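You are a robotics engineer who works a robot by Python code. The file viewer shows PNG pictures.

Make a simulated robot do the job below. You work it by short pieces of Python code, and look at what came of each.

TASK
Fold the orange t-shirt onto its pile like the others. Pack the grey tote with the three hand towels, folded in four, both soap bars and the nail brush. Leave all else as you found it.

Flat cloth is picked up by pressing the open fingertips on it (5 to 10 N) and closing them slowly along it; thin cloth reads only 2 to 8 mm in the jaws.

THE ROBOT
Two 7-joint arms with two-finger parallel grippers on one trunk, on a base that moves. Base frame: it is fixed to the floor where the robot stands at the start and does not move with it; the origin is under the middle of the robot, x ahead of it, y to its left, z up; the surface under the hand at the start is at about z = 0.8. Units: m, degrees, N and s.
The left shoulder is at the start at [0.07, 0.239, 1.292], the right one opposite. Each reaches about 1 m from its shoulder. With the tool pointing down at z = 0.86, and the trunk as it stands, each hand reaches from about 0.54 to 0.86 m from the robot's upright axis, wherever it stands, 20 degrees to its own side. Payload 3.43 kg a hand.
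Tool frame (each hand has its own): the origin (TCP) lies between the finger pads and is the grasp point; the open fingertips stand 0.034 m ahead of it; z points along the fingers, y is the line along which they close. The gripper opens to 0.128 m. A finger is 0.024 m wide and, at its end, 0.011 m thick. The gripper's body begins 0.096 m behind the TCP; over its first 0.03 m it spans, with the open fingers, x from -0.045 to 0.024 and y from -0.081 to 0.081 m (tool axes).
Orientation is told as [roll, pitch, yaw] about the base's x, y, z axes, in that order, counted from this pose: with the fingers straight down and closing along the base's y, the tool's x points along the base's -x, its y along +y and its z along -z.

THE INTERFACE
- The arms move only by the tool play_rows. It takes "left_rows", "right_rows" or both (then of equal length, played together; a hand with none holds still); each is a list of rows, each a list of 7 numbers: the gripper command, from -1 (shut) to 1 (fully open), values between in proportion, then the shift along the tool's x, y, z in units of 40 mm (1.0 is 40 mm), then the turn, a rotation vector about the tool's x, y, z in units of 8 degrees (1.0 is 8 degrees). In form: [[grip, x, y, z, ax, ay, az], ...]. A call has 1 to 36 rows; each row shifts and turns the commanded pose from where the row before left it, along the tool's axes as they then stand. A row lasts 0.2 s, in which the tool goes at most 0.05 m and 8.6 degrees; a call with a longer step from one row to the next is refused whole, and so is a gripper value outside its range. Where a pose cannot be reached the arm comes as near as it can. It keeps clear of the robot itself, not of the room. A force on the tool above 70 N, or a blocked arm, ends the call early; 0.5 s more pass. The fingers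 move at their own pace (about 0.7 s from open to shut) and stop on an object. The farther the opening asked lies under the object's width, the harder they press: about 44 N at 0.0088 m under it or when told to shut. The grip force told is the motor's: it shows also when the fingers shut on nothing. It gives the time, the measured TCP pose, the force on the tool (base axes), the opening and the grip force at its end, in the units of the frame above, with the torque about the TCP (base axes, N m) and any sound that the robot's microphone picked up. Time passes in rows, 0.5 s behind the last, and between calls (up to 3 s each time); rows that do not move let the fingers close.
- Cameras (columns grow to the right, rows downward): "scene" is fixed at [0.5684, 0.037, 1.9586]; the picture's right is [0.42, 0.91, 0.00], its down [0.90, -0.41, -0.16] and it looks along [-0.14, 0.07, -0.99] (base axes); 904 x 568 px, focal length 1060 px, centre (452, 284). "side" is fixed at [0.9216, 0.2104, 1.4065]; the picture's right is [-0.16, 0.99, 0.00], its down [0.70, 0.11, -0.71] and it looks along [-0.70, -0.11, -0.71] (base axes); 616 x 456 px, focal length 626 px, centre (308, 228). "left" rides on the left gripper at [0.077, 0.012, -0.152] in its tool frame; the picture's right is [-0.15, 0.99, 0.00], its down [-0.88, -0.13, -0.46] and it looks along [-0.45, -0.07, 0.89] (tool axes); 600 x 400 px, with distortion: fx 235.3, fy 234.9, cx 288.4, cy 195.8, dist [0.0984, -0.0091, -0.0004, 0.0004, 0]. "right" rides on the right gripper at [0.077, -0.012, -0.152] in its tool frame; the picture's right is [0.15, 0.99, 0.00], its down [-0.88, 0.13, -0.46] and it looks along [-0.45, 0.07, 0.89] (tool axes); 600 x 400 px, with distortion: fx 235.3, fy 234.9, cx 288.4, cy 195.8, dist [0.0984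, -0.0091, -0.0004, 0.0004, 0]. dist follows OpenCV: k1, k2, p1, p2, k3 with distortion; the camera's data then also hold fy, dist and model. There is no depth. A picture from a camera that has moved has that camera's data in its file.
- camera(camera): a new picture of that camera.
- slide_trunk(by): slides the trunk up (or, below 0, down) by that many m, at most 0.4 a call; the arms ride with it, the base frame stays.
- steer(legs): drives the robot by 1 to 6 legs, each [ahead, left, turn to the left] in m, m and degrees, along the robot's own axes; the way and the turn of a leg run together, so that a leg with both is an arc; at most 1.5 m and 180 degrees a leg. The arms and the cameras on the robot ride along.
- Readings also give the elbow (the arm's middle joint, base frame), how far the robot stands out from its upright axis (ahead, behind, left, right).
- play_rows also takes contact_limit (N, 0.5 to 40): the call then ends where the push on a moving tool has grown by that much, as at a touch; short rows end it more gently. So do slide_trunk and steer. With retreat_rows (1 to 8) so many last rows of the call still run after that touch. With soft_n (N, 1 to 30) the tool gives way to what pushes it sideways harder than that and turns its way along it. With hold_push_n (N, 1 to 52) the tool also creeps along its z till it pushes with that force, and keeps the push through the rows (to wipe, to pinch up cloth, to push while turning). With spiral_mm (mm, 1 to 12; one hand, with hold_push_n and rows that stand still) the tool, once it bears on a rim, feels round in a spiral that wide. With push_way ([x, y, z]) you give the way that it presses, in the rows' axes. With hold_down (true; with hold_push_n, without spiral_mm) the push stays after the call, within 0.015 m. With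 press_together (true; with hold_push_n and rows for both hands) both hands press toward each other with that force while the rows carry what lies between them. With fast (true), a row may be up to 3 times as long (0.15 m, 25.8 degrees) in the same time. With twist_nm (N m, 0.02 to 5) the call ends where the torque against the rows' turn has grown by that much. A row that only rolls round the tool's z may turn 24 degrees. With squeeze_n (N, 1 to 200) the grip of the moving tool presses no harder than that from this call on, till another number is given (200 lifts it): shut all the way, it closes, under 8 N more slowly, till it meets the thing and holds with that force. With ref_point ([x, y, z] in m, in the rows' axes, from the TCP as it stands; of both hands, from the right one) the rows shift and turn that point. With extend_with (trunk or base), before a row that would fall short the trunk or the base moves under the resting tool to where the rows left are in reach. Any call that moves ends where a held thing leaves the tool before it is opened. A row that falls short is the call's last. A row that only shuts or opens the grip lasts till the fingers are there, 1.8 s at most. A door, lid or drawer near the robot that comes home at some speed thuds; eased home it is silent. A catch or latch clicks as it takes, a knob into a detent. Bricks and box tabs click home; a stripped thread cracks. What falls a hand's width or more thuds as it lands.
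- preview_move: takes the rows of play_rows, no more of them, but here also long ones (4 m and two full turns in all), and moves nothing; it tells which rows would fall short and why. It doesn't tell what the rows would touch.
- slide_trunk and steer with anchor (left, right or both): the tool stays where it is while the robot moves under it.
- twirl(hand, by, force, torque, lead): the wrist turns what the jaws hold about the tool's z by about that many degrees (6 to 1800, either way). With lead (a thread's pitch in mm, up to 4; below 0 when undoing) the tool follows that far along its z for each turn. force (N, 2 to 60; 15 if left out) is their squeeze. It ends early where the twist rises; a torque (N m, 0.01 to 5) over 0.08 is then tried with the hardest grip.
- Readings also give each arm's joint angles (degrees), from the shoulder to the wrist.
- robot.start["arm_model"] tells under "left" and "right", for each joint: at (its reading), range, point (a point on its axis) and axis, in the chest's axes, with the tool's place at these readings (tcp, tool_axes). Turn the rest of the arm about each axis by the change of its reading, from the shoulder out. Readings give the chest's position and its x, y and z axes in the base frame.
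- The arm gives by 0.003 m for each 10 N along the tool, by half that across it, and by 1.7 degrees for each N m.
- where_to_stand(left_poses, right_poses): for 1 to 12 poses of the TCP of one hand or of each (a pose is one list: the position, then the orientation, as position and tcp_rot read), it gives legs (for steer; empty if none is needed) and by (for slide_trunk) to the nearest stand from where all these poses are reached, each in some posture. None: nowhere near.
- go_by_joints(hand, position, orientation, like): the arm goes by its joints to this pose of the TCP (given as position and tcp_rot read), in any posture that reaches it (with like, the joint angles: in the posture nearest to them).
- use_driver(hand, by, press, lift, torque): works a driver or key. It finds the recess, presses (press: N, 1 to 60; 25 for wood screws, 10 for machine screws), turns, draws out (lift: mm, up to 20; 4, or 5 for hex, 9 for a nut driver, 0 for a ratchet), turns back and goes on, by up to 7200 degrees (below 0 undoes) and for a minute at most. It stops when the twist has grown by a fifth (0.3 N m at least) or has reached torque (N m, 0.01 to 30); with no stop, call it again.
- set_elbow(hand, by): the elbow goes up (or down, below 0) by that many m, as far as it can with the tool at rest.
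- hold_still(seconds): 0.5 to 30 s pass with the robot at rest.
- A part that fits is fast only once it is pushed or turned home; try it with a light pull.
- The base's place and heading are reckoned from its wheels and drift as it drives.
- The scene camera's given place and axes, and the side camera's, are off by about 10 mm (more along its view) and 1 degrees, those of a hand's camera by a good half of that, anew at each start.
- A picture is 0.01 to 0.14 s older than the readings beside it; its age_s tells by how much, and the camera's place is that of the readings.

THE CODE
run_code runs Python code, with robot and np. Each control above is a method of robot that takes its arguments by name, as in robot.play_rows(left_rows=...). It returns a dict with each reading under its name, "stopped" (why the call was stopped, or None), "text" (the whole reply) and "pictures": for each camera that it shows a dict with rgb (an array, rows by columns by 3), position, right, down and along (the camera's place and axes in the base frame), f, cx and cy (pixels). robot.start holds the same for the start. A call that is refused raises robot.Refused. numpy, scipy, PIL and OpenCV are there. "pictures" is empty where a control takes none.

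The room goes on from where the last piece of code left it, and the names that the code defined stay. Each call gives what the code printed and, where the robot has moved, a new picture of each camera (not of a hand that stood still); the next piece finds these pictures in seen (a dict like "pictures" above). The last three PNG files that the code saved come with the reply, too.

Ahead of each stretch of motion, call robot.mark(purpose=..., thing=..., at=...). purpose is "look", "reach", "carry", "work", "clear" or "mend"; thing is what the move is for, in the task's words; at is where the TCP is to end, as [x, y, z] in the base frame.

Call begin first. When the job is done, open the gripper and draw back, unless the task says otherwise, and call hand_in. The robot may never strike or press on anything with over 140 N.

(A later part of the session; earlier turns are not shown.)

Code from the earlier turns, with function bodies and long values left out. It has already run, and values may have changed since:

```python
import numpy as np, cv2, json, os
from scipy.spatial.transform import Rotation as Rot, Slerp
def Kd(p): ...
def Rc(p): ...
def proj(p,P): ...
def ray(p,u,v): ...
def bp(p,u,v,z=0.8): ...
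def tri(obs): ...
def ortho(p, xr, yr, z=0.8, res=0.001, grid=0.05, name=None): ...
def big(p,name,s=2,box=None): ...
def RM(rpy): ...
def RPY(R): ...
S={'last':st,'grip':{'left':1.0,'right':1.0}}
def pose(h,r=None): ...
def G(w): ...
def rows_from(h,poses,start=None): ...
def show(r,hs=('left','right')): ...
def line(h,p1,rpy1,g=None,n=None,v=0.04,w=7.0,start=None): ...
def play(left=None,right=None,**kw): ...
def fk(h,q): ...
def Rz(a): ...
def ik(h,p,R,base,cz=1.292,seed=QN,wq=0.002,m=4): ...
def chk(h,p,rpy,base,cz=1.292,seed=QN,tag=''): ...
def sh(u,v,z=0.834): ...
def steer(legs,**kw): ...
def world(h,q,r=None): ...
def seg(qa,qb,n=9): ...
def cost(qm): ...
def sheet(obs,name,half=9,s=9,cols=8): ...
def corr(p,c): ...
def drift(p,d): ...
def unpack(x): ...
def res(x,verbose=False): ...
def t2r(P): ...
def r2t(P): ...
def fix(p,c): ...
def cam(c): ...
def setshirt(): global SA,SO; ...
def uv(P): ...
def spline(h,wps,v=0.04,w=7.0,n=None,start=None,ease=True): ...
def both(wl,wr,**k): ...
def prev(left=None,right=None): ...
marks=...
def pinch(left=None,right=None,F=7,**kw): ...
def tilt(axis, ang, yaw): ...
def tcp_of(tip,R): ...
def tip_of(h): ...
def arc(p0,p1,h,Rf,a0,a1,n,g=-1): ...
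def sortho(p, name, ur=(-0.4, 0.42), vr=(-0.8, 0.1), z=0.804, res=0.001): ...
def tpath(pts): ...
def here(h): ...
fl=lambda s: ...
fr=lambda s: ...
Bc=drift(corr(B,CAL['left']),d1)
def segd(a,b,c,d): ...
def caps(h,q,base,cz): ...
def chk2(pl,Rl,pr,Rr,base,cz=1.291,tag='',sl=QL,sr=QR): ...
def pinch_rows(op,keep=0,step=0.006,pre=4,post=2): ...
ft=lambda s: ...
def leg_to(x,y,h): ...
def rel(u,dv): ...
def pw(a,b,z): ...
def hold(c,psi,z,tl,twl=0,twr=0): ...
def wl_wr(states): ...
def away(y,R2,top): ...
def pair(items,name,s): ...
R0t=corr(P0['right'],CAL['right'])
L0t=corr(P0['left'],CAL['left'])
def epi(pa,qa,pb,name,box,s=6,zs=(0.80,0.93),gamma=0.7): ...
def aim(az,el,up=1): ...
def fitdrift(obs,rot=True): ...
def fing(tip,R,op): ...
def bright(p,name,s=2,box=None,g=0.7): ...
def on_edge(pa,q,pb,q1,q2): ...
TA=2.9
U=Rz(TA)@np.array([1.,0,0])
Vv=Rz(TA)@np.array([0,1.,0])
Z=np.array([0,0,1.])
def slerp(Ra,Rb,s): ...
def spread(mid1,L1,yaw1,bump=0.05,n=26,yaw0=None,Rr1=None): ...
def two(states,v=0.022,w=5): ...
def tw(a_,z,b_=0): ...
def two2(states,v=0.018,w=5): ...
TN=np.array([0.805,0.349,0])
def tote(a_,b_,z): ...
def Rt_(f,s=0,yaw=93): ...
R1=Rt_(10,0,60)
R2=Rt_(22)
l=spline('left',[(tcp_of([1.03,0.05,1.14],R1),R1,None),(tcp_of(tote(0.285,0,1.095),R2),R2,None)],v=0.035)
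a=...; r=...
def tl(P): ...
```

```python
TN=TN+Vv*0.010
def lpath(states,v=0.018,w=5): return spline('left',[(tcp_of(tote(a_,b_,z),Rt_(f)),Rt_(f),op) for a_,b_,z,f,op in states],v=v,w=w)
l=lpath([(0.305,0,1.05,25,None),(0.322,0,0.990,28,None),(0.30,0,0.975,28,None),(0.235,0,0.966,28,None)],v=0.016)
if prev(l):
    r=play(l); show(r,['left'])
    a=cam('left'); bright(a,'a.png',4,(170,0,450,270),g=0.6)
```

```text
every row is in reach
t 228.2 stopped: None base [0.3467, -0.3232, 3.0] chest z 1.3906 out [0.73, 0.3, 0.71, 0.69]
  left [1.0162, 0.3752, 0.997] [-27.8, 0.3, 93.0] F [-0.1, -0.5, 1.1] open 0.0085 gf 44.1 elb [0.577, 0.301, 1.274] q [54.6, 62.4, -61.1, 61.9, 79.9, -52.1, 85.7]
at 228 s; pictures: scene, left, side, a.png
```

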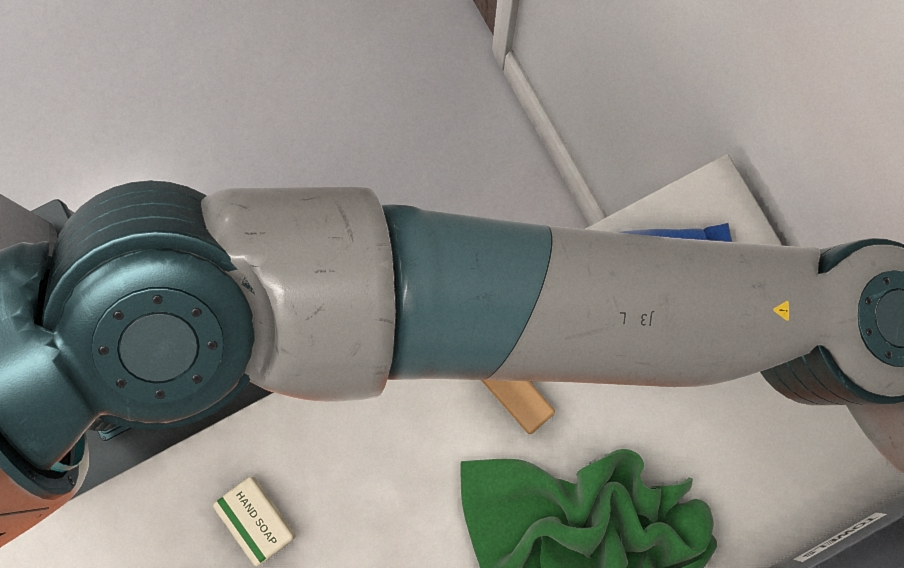

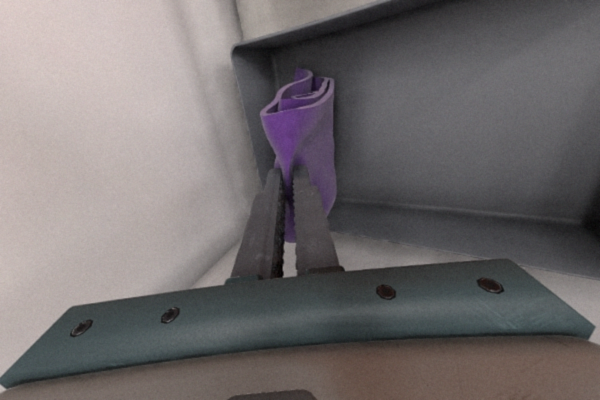

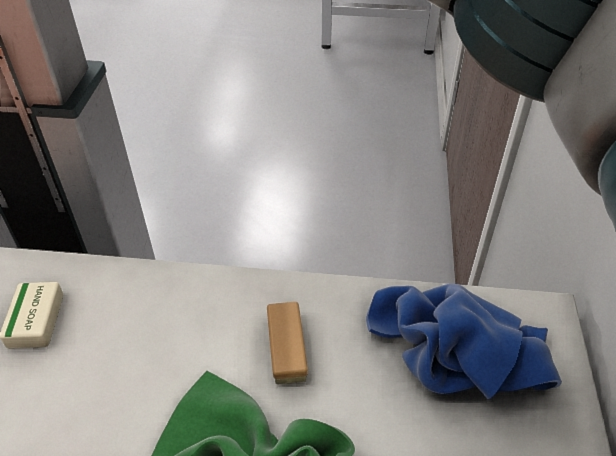

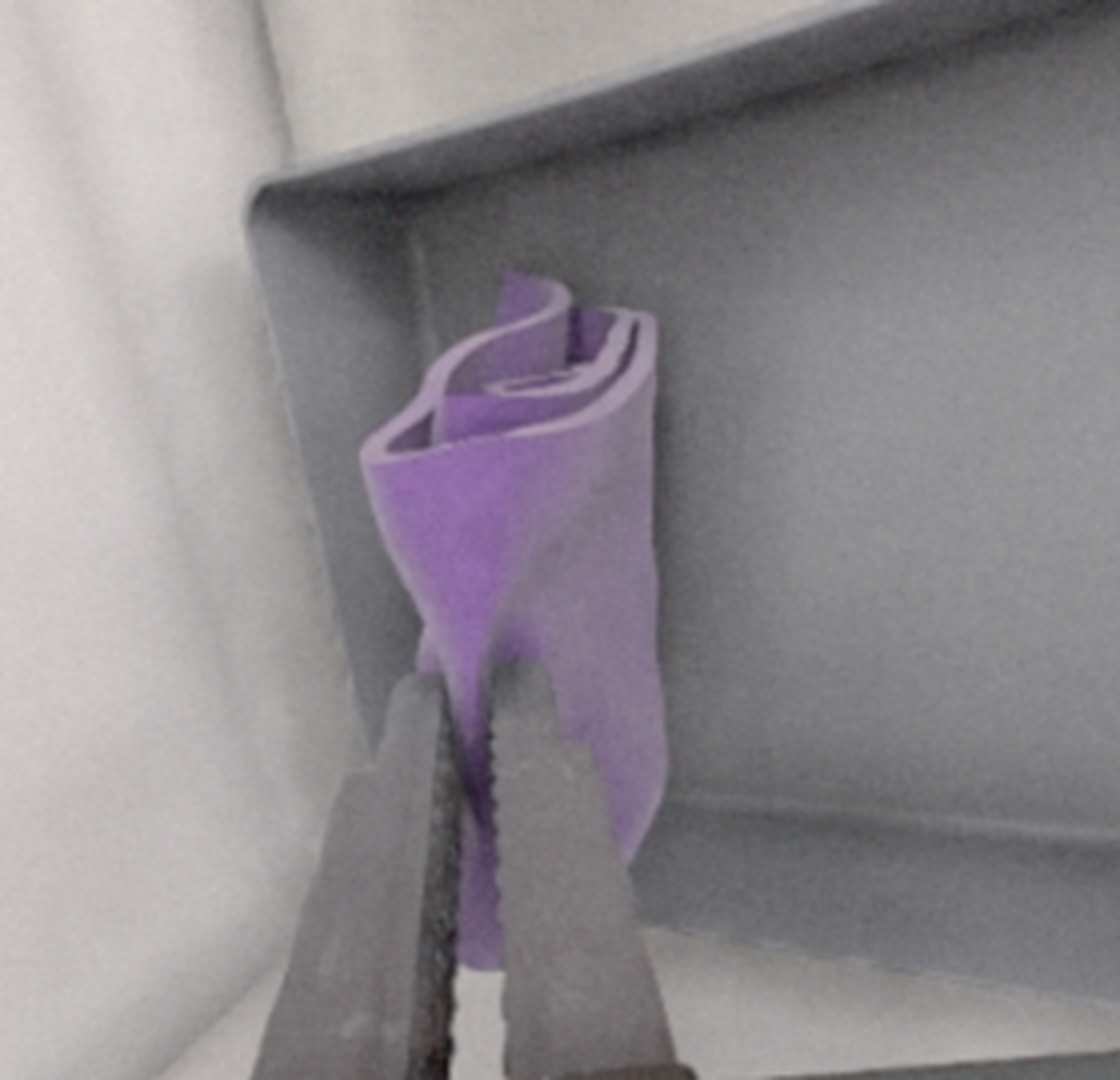

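```python
robot.mark(purpose="carry", thing="purple hand towel", at=[float(v) for v in tote(0.10,0,0.85)])
r=lpath([(0.175,0,0.925,29,None),(0.125,0,0.86,31,None),(0.10,0,0.825,32,None)])
print(tl(tip_of('left')))
```

```text
[ 0.2353 -0.0022  0.9669]
at 228 s; pictures: none, as the robot has not moved
```

```python
import inspect
rows=r
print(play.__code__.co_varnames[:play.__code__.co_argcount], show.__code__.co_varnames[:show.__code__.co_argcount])
if prev(left=rows):
    r=play(left=rows)
    print(r['text'][:900])
    print(tl(tip_of('left')))
```

```text
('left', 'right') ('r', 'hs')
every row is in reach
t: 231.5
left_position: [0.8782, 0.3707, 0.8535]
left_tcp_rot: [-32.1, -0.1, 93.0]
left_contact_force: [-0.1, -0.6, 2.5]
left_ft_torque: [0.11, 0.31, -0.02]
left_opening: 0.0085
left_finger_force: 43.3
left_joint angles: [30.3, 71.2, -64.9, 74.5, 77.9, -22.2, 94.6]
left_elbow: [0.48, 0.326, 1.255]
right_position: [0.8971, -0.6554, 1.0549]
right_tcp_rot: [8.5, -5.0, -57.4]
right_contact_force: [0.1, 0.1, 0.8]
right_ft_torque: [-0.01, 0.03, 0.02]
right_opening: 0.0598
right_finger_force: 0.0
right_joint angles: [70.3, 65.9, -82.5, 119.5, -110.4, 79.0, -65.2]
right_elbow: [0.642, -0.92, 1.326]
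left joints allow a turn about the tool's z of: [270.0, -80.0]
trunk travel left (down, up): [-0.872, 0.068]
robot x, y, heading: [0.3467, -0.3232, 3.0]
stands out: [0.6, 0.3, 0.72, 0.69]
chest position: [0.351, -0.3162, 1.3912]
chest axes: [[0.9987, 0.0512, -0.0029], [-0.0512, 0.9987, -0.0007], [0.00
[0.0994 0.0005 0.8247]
at 231 s; pictures: scene, left, side
```

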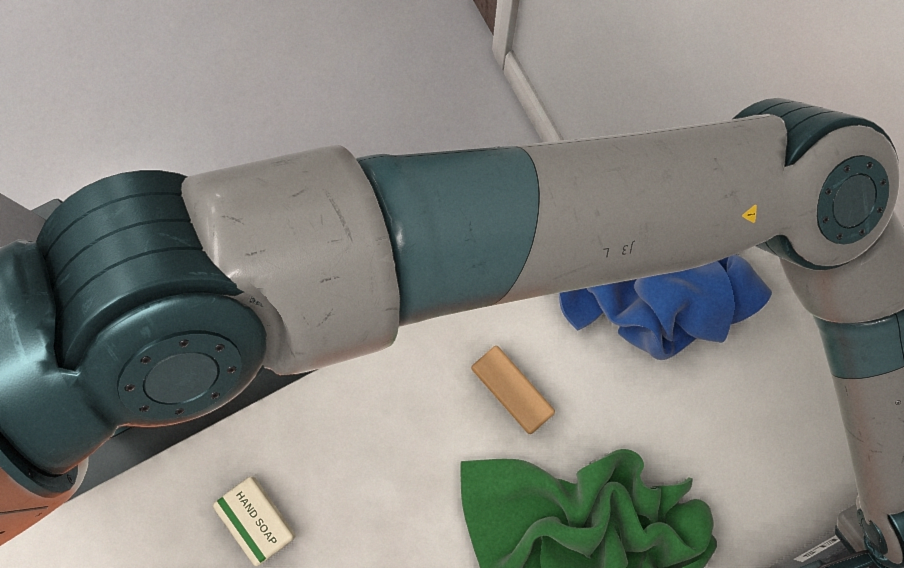

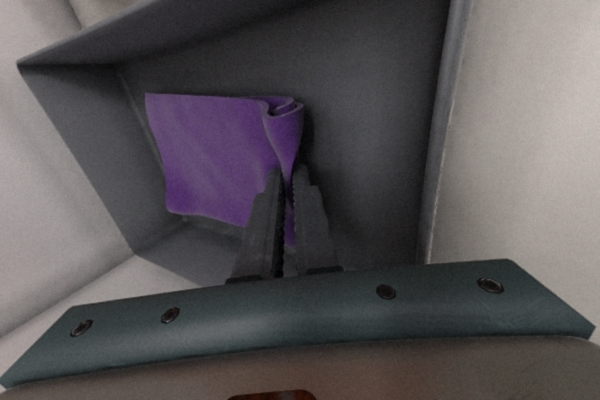

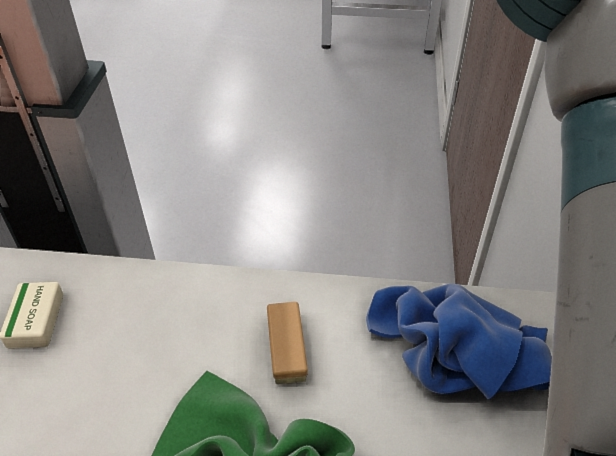

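```python
L=cam('left')
bright(L,'a.png',s=4,box=(120,60,400,290),g=0.6)
def tote_ortho(p,name,z=0.808):
    q=dict(p); D_=Rz(-TA); o=tote(0,0,0); q['position']=D_@(np.array(p['position'])-o)
    for k in('right','down','along'): q[k]=D_@np.array(p[k])
    q['rgb']=np.clip(255*(p['rgb']/255.)**0.6,0,255).astype(np.uint8)
    return ortho(q,(-0.05,0.38),(-0.17,0.17),z=z,res=0.0006,name=name)
_=tote_ortho(L,'b.png')
```

```text
at 231 s; pictures: a.png, b.png
```

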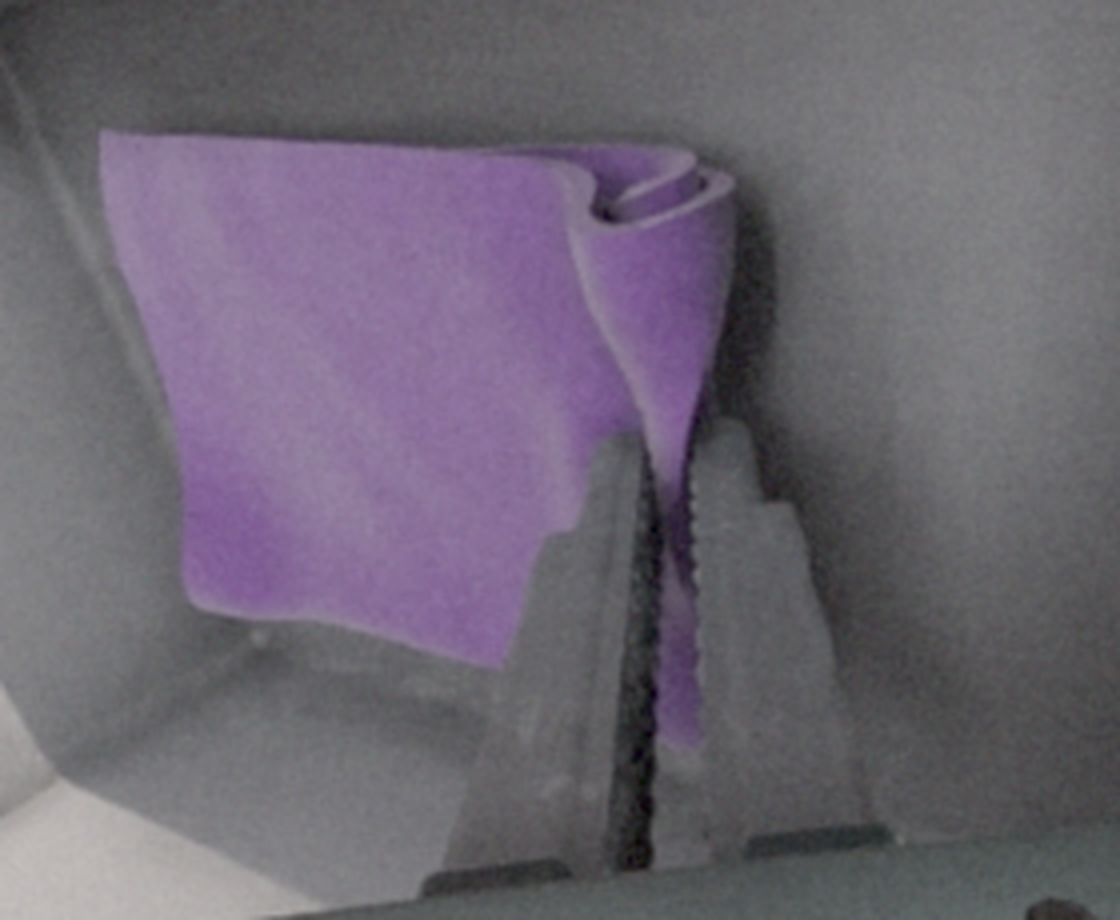

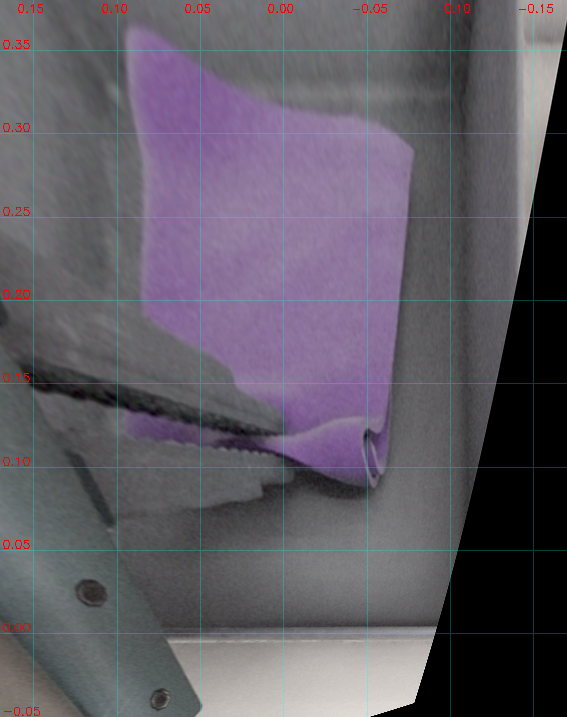

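```python
q0=np.array(S['last']['left_joint angles'])
for a_,z_,f in [(0.08,0.825,24),(0.06,0.85,20),(0.06,0.93,18),(0.06,1.0,15)]:
    R=Rt_(f); q,e,ea,el=ik('left',tcp_of(tote(a_,0,z_),R),R,(0.3467,-0.3232,3.0),1.39,q0); print(a_,z_,f,q.round(0),round(e,4),round(ea,1),el.round(3))
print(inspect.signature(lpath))
rows=lpath([(0.080,0,0.824,25,None)],v=0.008)
print(len(rows)); 
if prev(left=rows):
    r=play(left=rows); show(r,['left'])
    L=cam('left'); bright(L,'a.png',s=4,box=(120,60,400,290),g=0.6); _=tote_ortho(L,'b.png')
```

```text
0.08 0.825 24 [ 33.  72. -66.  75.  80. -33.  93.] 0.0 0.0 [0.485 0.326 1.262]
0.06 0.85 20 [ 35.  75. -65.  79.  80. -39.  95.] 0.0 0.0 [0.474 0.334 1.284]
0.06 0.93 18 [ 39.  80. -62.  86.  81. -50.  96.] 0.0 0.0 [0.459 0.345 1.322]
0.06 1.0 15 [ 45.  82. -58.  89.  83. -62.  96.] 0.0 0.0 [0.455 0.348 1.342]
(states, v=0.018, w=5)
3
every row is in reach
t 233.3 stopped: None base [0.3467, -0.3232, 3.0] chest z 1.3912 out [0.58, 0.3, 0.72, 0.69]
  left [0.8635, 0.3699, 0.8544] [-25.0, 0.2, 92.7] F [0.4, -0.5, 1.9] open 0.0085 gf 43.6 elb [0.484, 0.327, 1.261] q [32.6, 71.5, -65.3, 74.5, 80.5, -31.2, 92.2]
at 233 s; pictures: scene, left, side, a.png, b.png
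```

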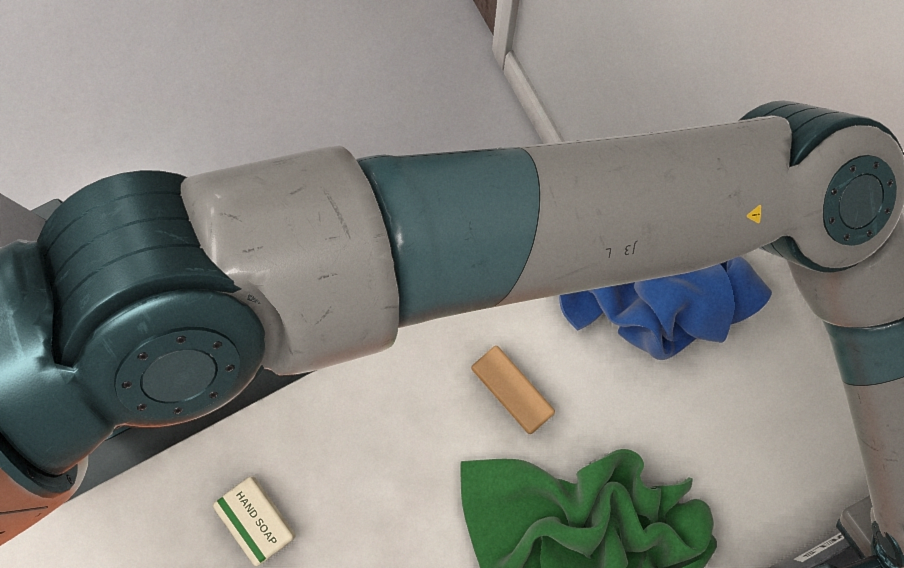

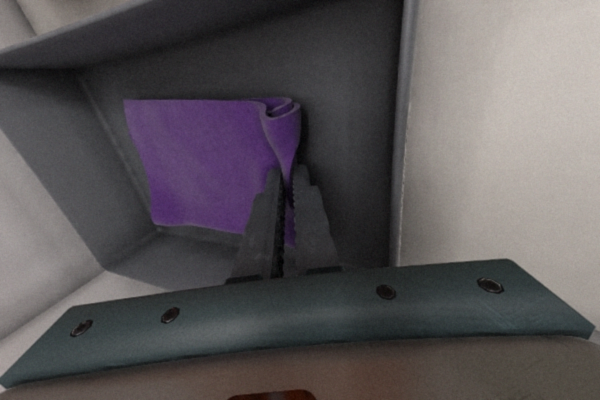

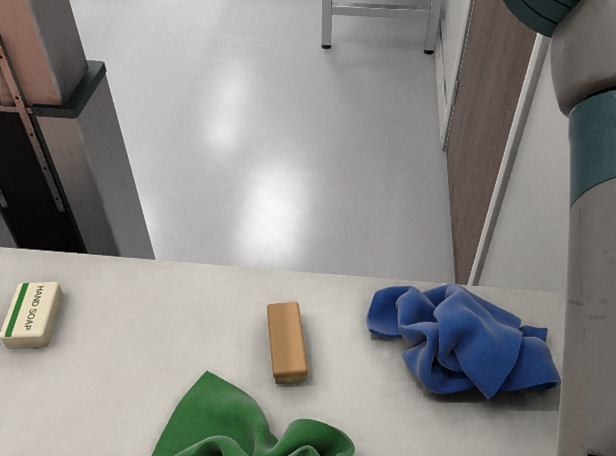

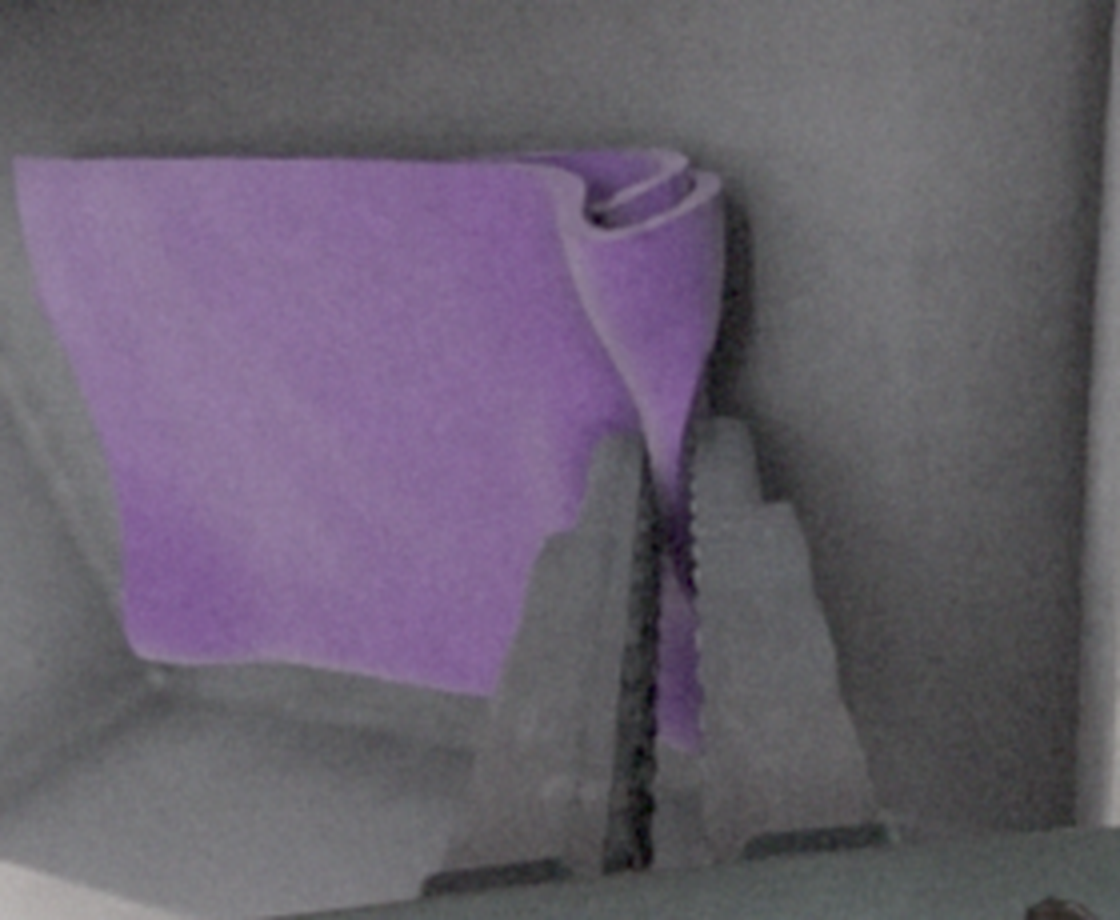

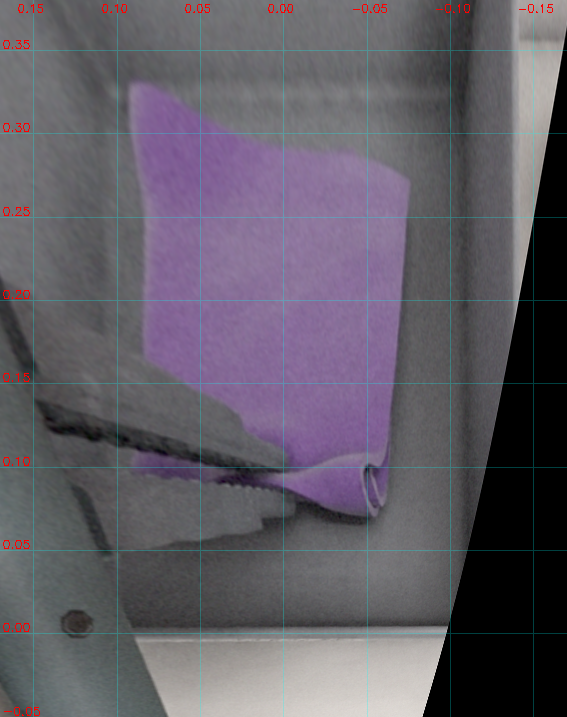

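```python
robot.mark(purpose="clear", thing="purple hand towel", at=[float(v) for v in tcp_of(tote(0.07,-0.02,0.96),Rt_(16))])
h=here('left')
rows=tpath([h,(tote(0.079,0,0.824),Rt_(25),0.024,3),(tote(0.066,0,0.852),Rt_(21),0.026,3),(tote(0.062,0,0.90),Rt_(18),0.03,2),(tote(0.07,-0.02,0.96),Rt_(16),0.035,2)])
if prev(left=rows):
    r=play(left=rows); show(r,['left'])
    L=cam('left'); bright(L,'a.png',s=2,g=0.6); _=tote_ortho(L,'b.png',z=0.813)
```

```text
every row is in reach
t 235.7 stopped: None base [0.3467, -0.3232, 3.0] chest z 1.3912 out [0.58, 0.3, 0.72, 0.69]
  left [0.8575, 0.3488, 0.9924] [-15.8, 0.0, 93.3] F [-0.4, -0.5, 0.4] open 0.0346 gf 0.1 elb [0.468, 0.345, 1.324] q [42.8, 79.4, -60.3, 89.2, 79.1, -57.2, 100.4]
at 236 s; pictures: scene, left, side, a.png, b.png
```

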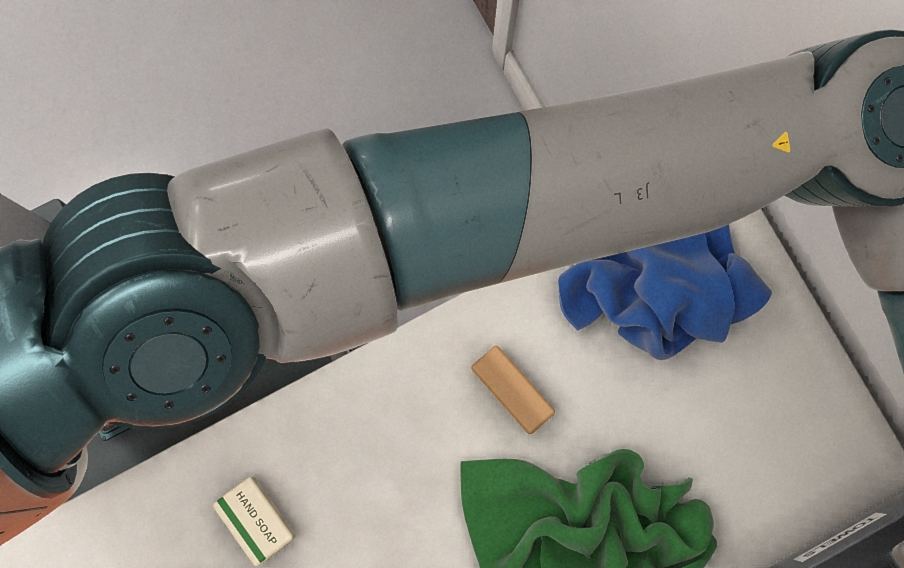

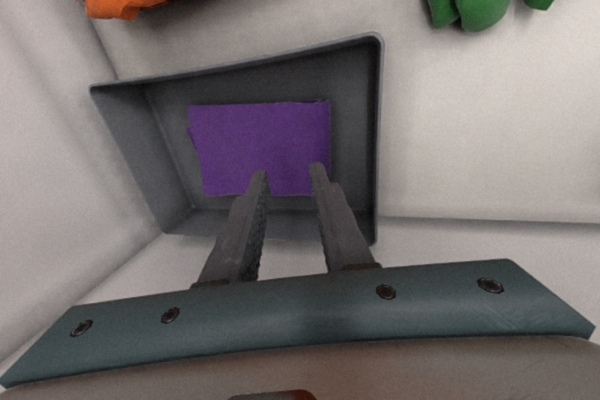

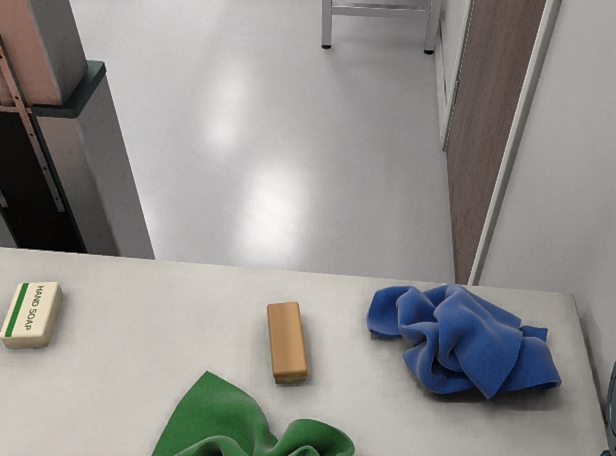

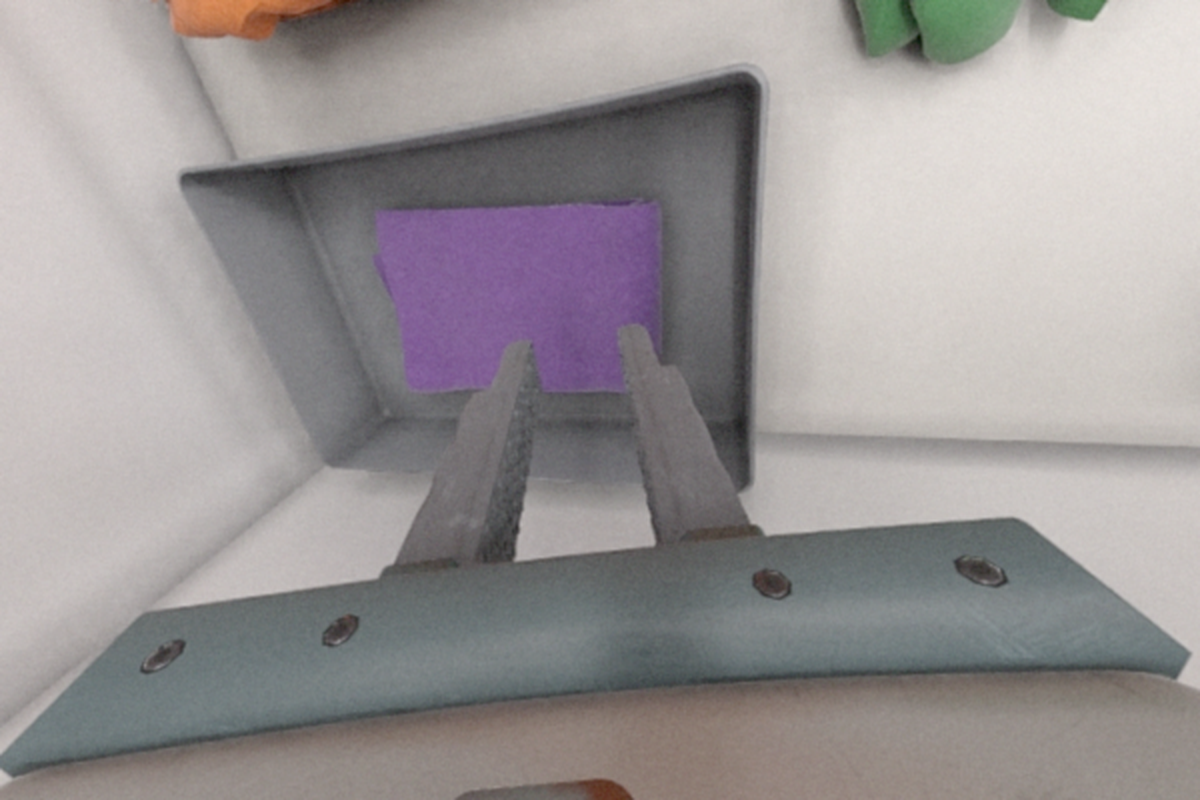

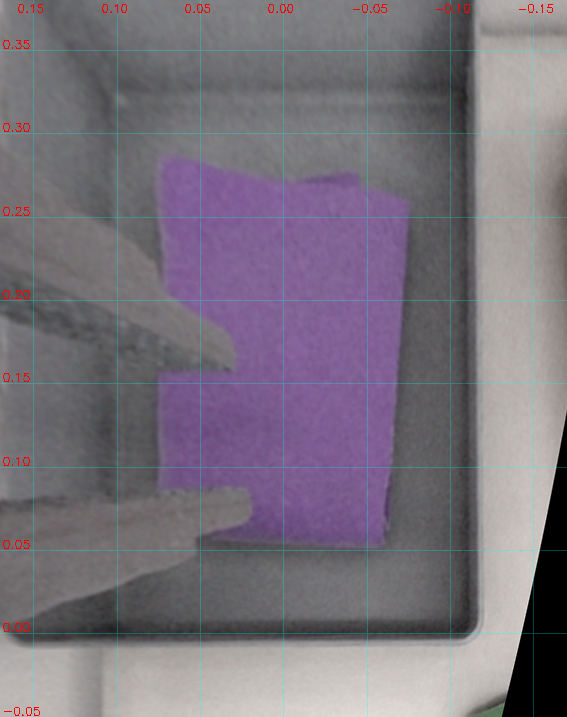

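```python
SC=cam('scene'); SD=cam('side'); L=cam('left'); Rr=cam('right')
bright(SC,'a.png',s=4,box=(440,420,740,568),g=0.6)
bright(SD,'b.png',s=4,box=(130,340,380,456),g=0.6)
for nm in ['R0t','L0t','L1c','Bc']:
    p=globals()[nm]; print(nm,np.round(p['position'],3),proj(p,np.array([0.69,0.14,0.83])),proj(p,np.array([0.69,0.25,0.824])))
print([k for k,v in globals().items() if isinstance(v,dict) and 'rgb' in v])
```

```text
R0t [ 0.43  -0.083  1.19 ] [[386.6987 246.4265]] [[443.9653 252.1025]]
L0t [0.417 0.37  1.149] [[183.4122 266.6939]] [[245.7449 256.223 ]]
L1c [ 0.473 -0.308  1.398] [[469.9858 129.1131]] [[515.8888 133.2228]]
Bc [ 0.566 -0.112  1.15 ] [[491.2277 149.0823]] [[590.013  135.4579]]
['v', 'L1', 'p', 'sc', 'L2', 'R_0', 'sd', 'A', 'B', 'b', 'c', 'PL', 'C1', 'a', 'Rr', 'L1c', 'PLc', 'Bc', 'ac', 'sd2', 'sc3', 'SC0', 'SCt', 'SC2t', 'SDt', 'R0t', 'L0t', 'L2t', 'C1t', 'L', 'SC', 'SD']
at 236 s; pictures: a.png, b.png
```

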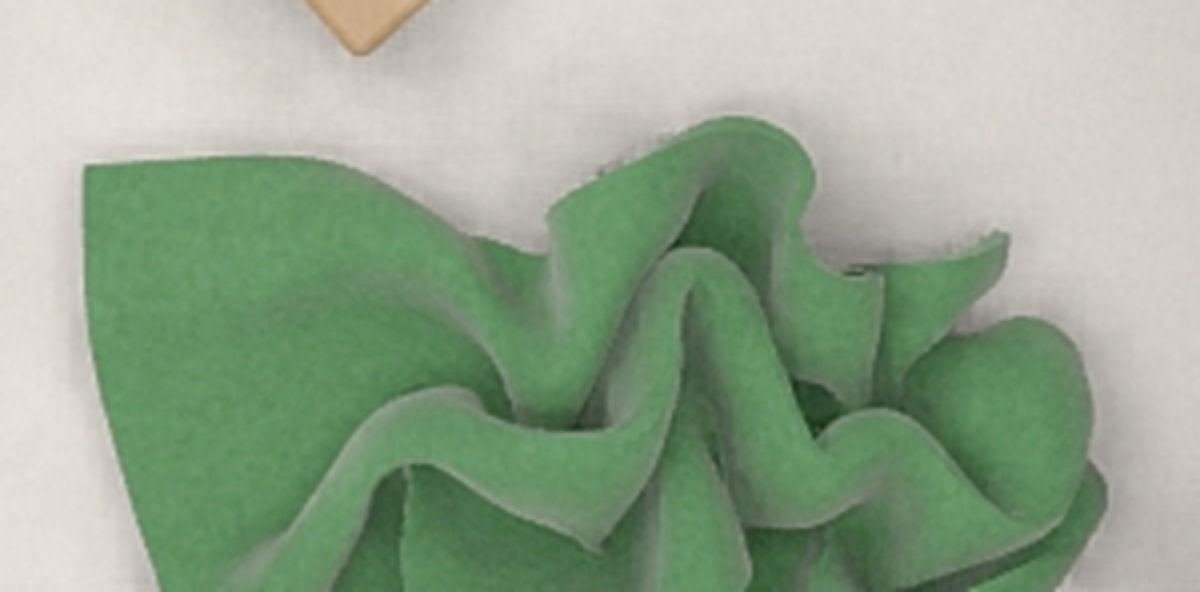

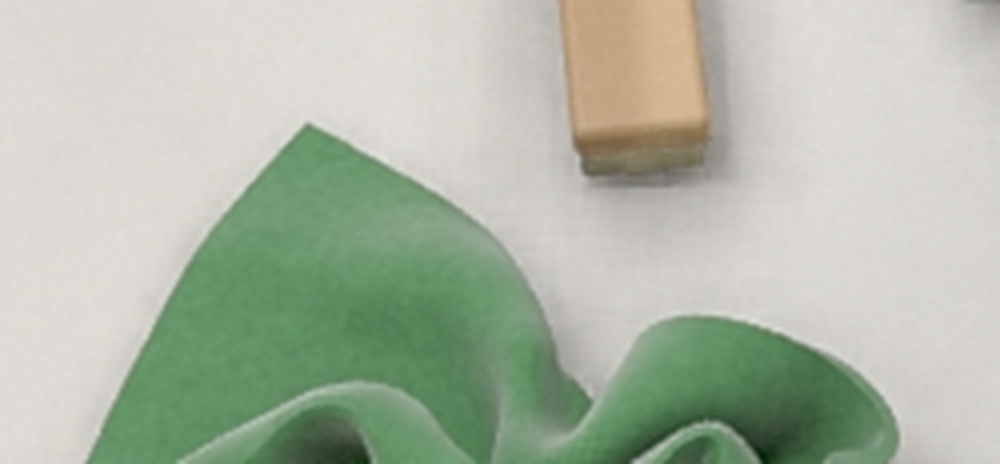

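```python
bright(R0t,'a.png',s=6,box=(300,170,480,320),g=0.6)
bright(L0t,'b.png',s=6,box=(100,190,290,330),g=0.6)
bright(Bc,'c.png',s=5,box=(370,50,600,250),g=0.6)
```

```text
at 236 s; pictures: a.png, b.png, c.png
```

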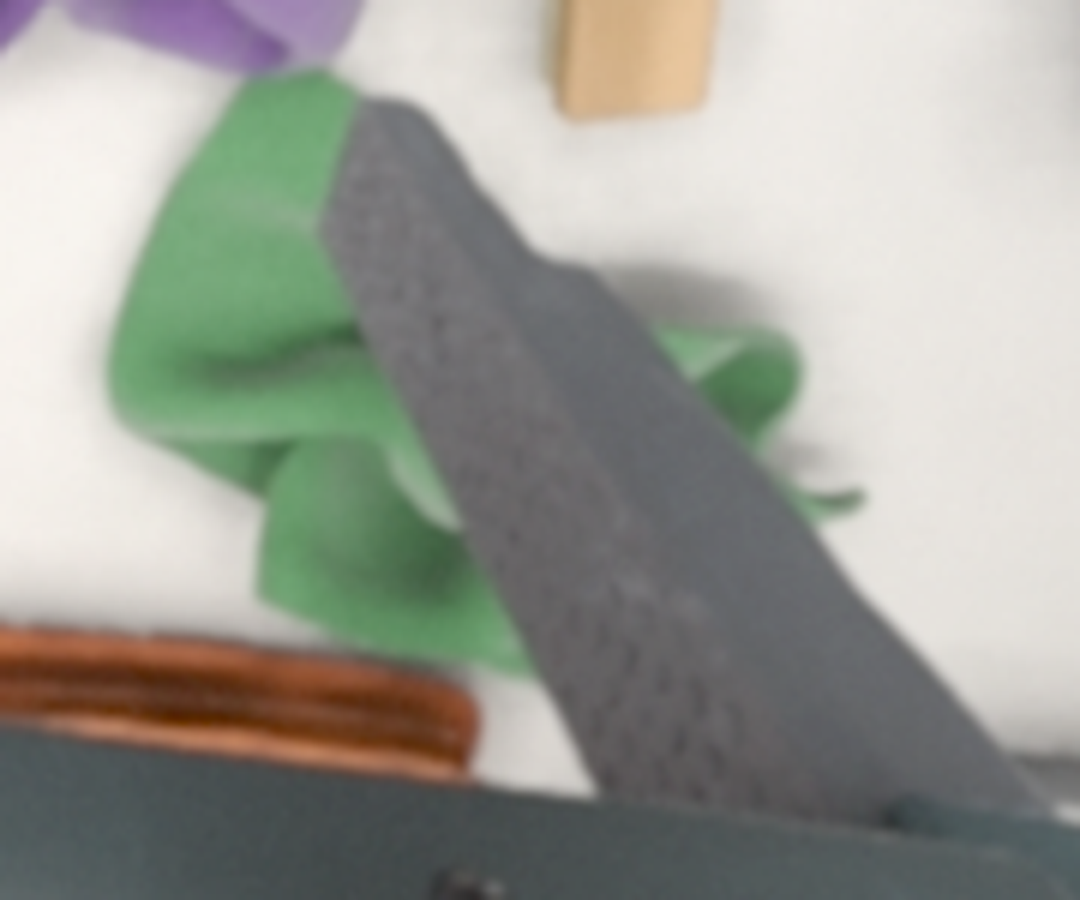

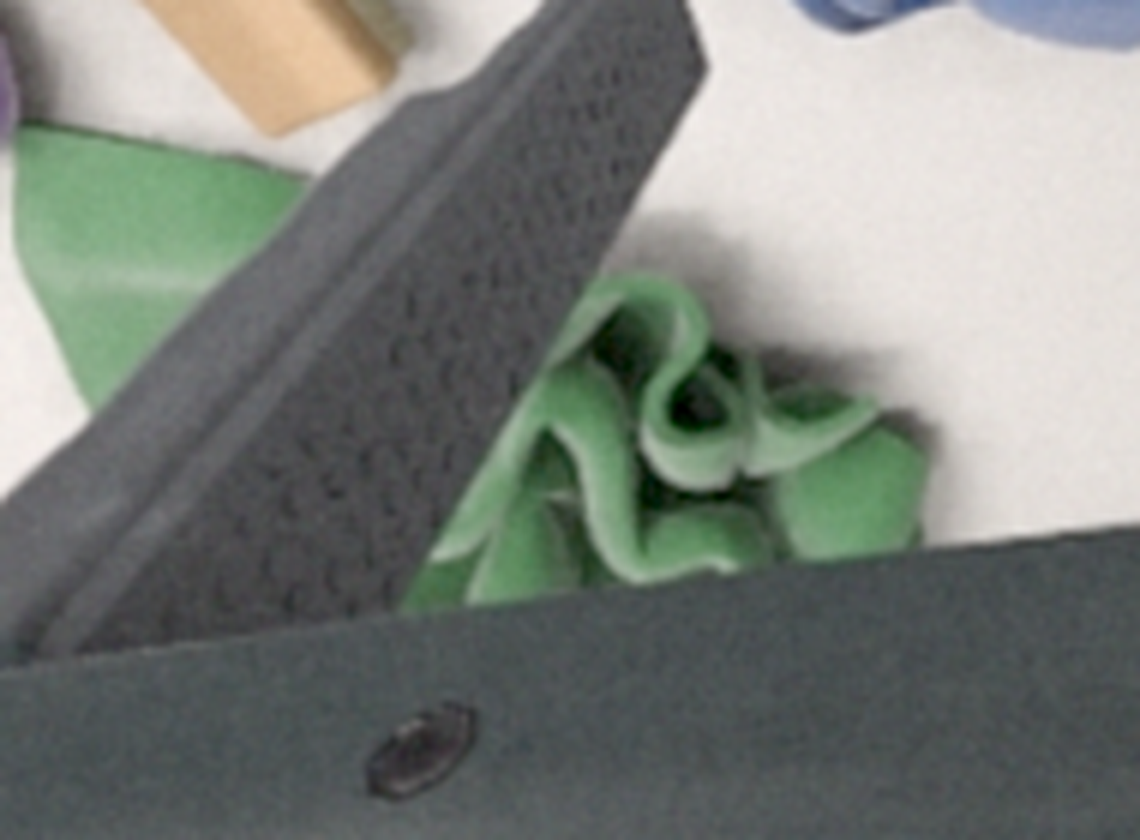

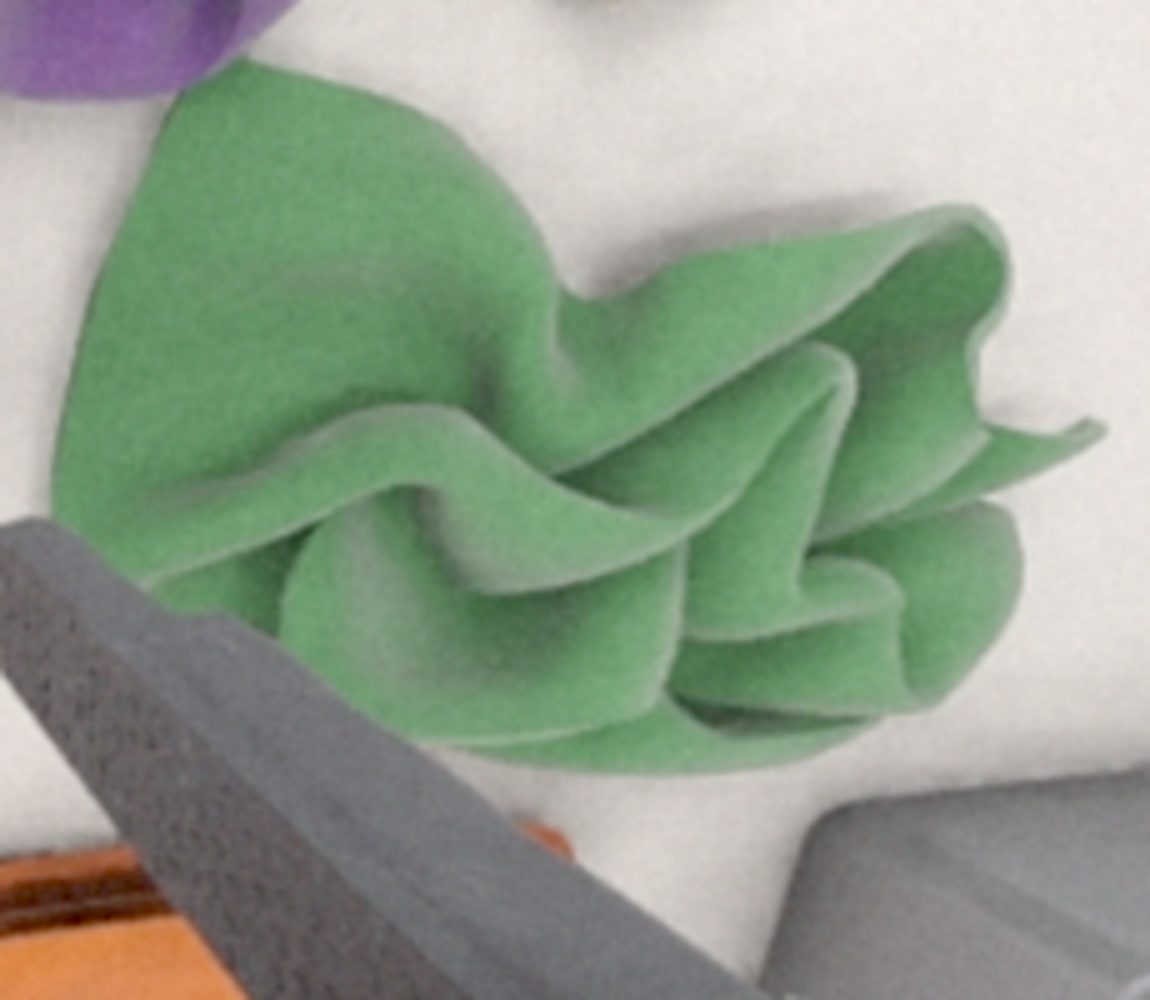

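```python
robot.mark(purpose="reach", thing="green hand towel", at=[0.626,0.337,0.99])
r=steer([leg_to(0.115,-0.335,2.9)]); show(r,['left','right'])
L=cam('left'); LG1=L; bright(L,'a.png',s=2,g=0.6)
print(proj(L,t2r(np.array([0.69,0.25,0.824]))))
```

```text
t 238.2 stopped: None base [0.1188, -0.3305, 2.6] chest z 1.3912 out [0.58, 0.3, 0.73, 0.69]
  left [0.6357, 0.3352, 0.992] [-15.8, 0.1, 92.9] F [-0.5, -0.3, 0.7] open 0.0346 gf 0.1 elb [0.245, 0.333, 1.324] q [42.9, 79.3, -60.3, 89.0, 79.2, -57.3, 100.3]
  right [0.668, -0.6694, 1.0543] [8.4, -4.9, -57.8] F [-0.3, 0.5, 1.0] open 0.0598 gf 0.1 elb [0.411, -0.932, 1.326] q [70.3, 65.8, -82.5, 119.5, -110.4, 79.0, -65.2]
[[283.0789  70.1443]]
at 238 s; pictures: scene, right, left, side, a.png
```

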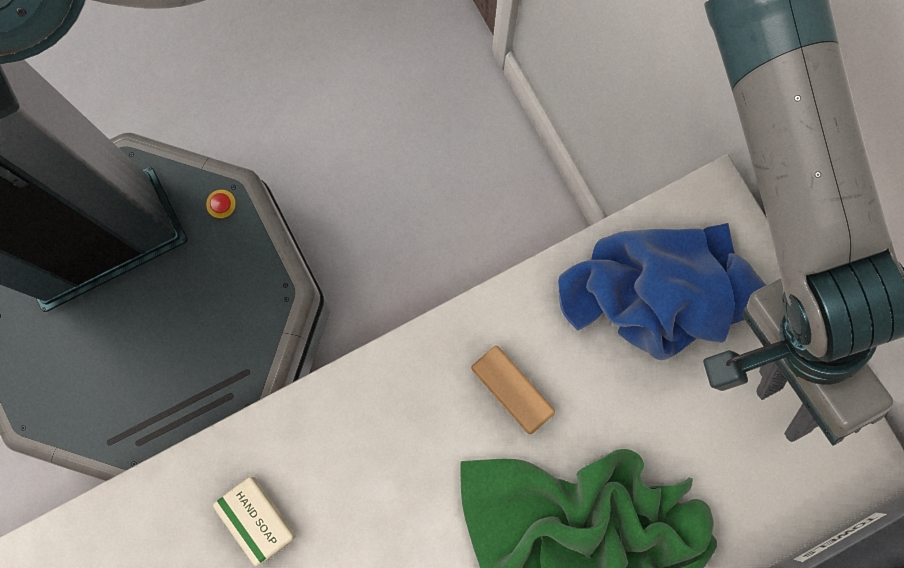

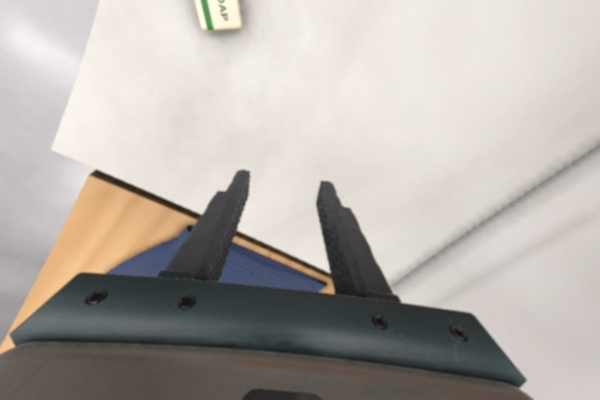

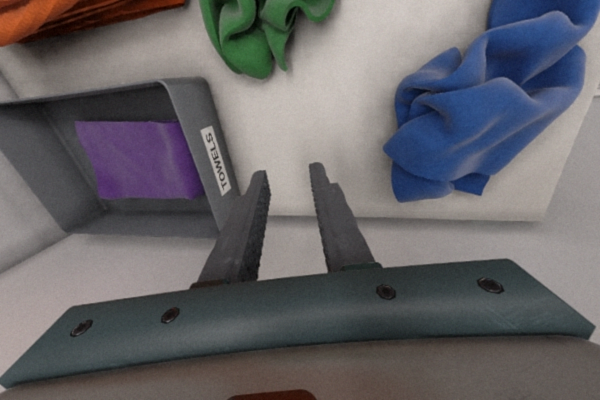

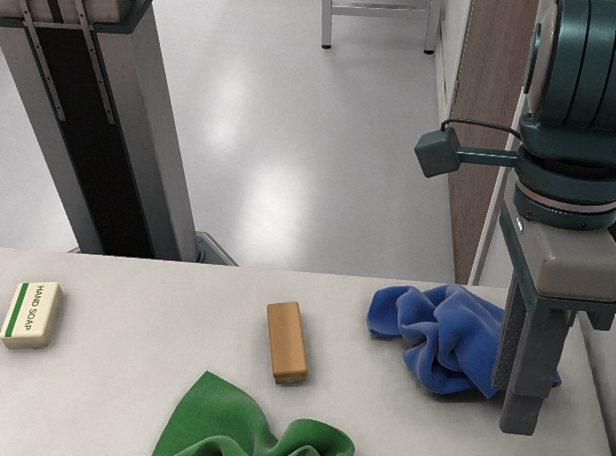

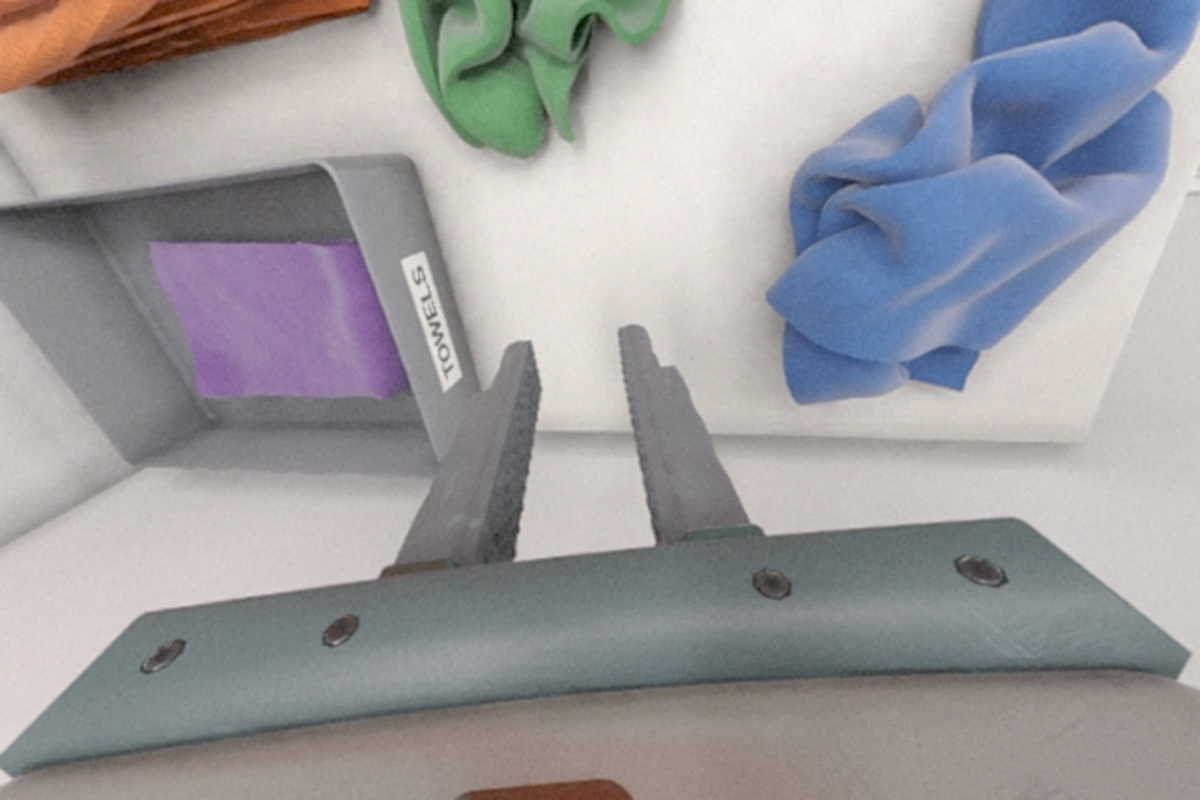

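```python
bright(L,'a.png',s=8,box=(190,0,345,100),g=0.6)
SC=cam('scene')
bright(SC,'b.png',s=10,box=(610,440,730,550),g=0.6)
print(np.round(L['position'],3))
print(proj(L,t2r(np.array([0.577,0.340,0.838]))), proj(L,t2r(np.array([0.463,0.414,0.818]))))
```

```text
[0.588 0.256 1.133]
[[378.7962 145.9701]] [[476.5982 196.5597]]
at 238 s; pictures: a.png, b.png
```

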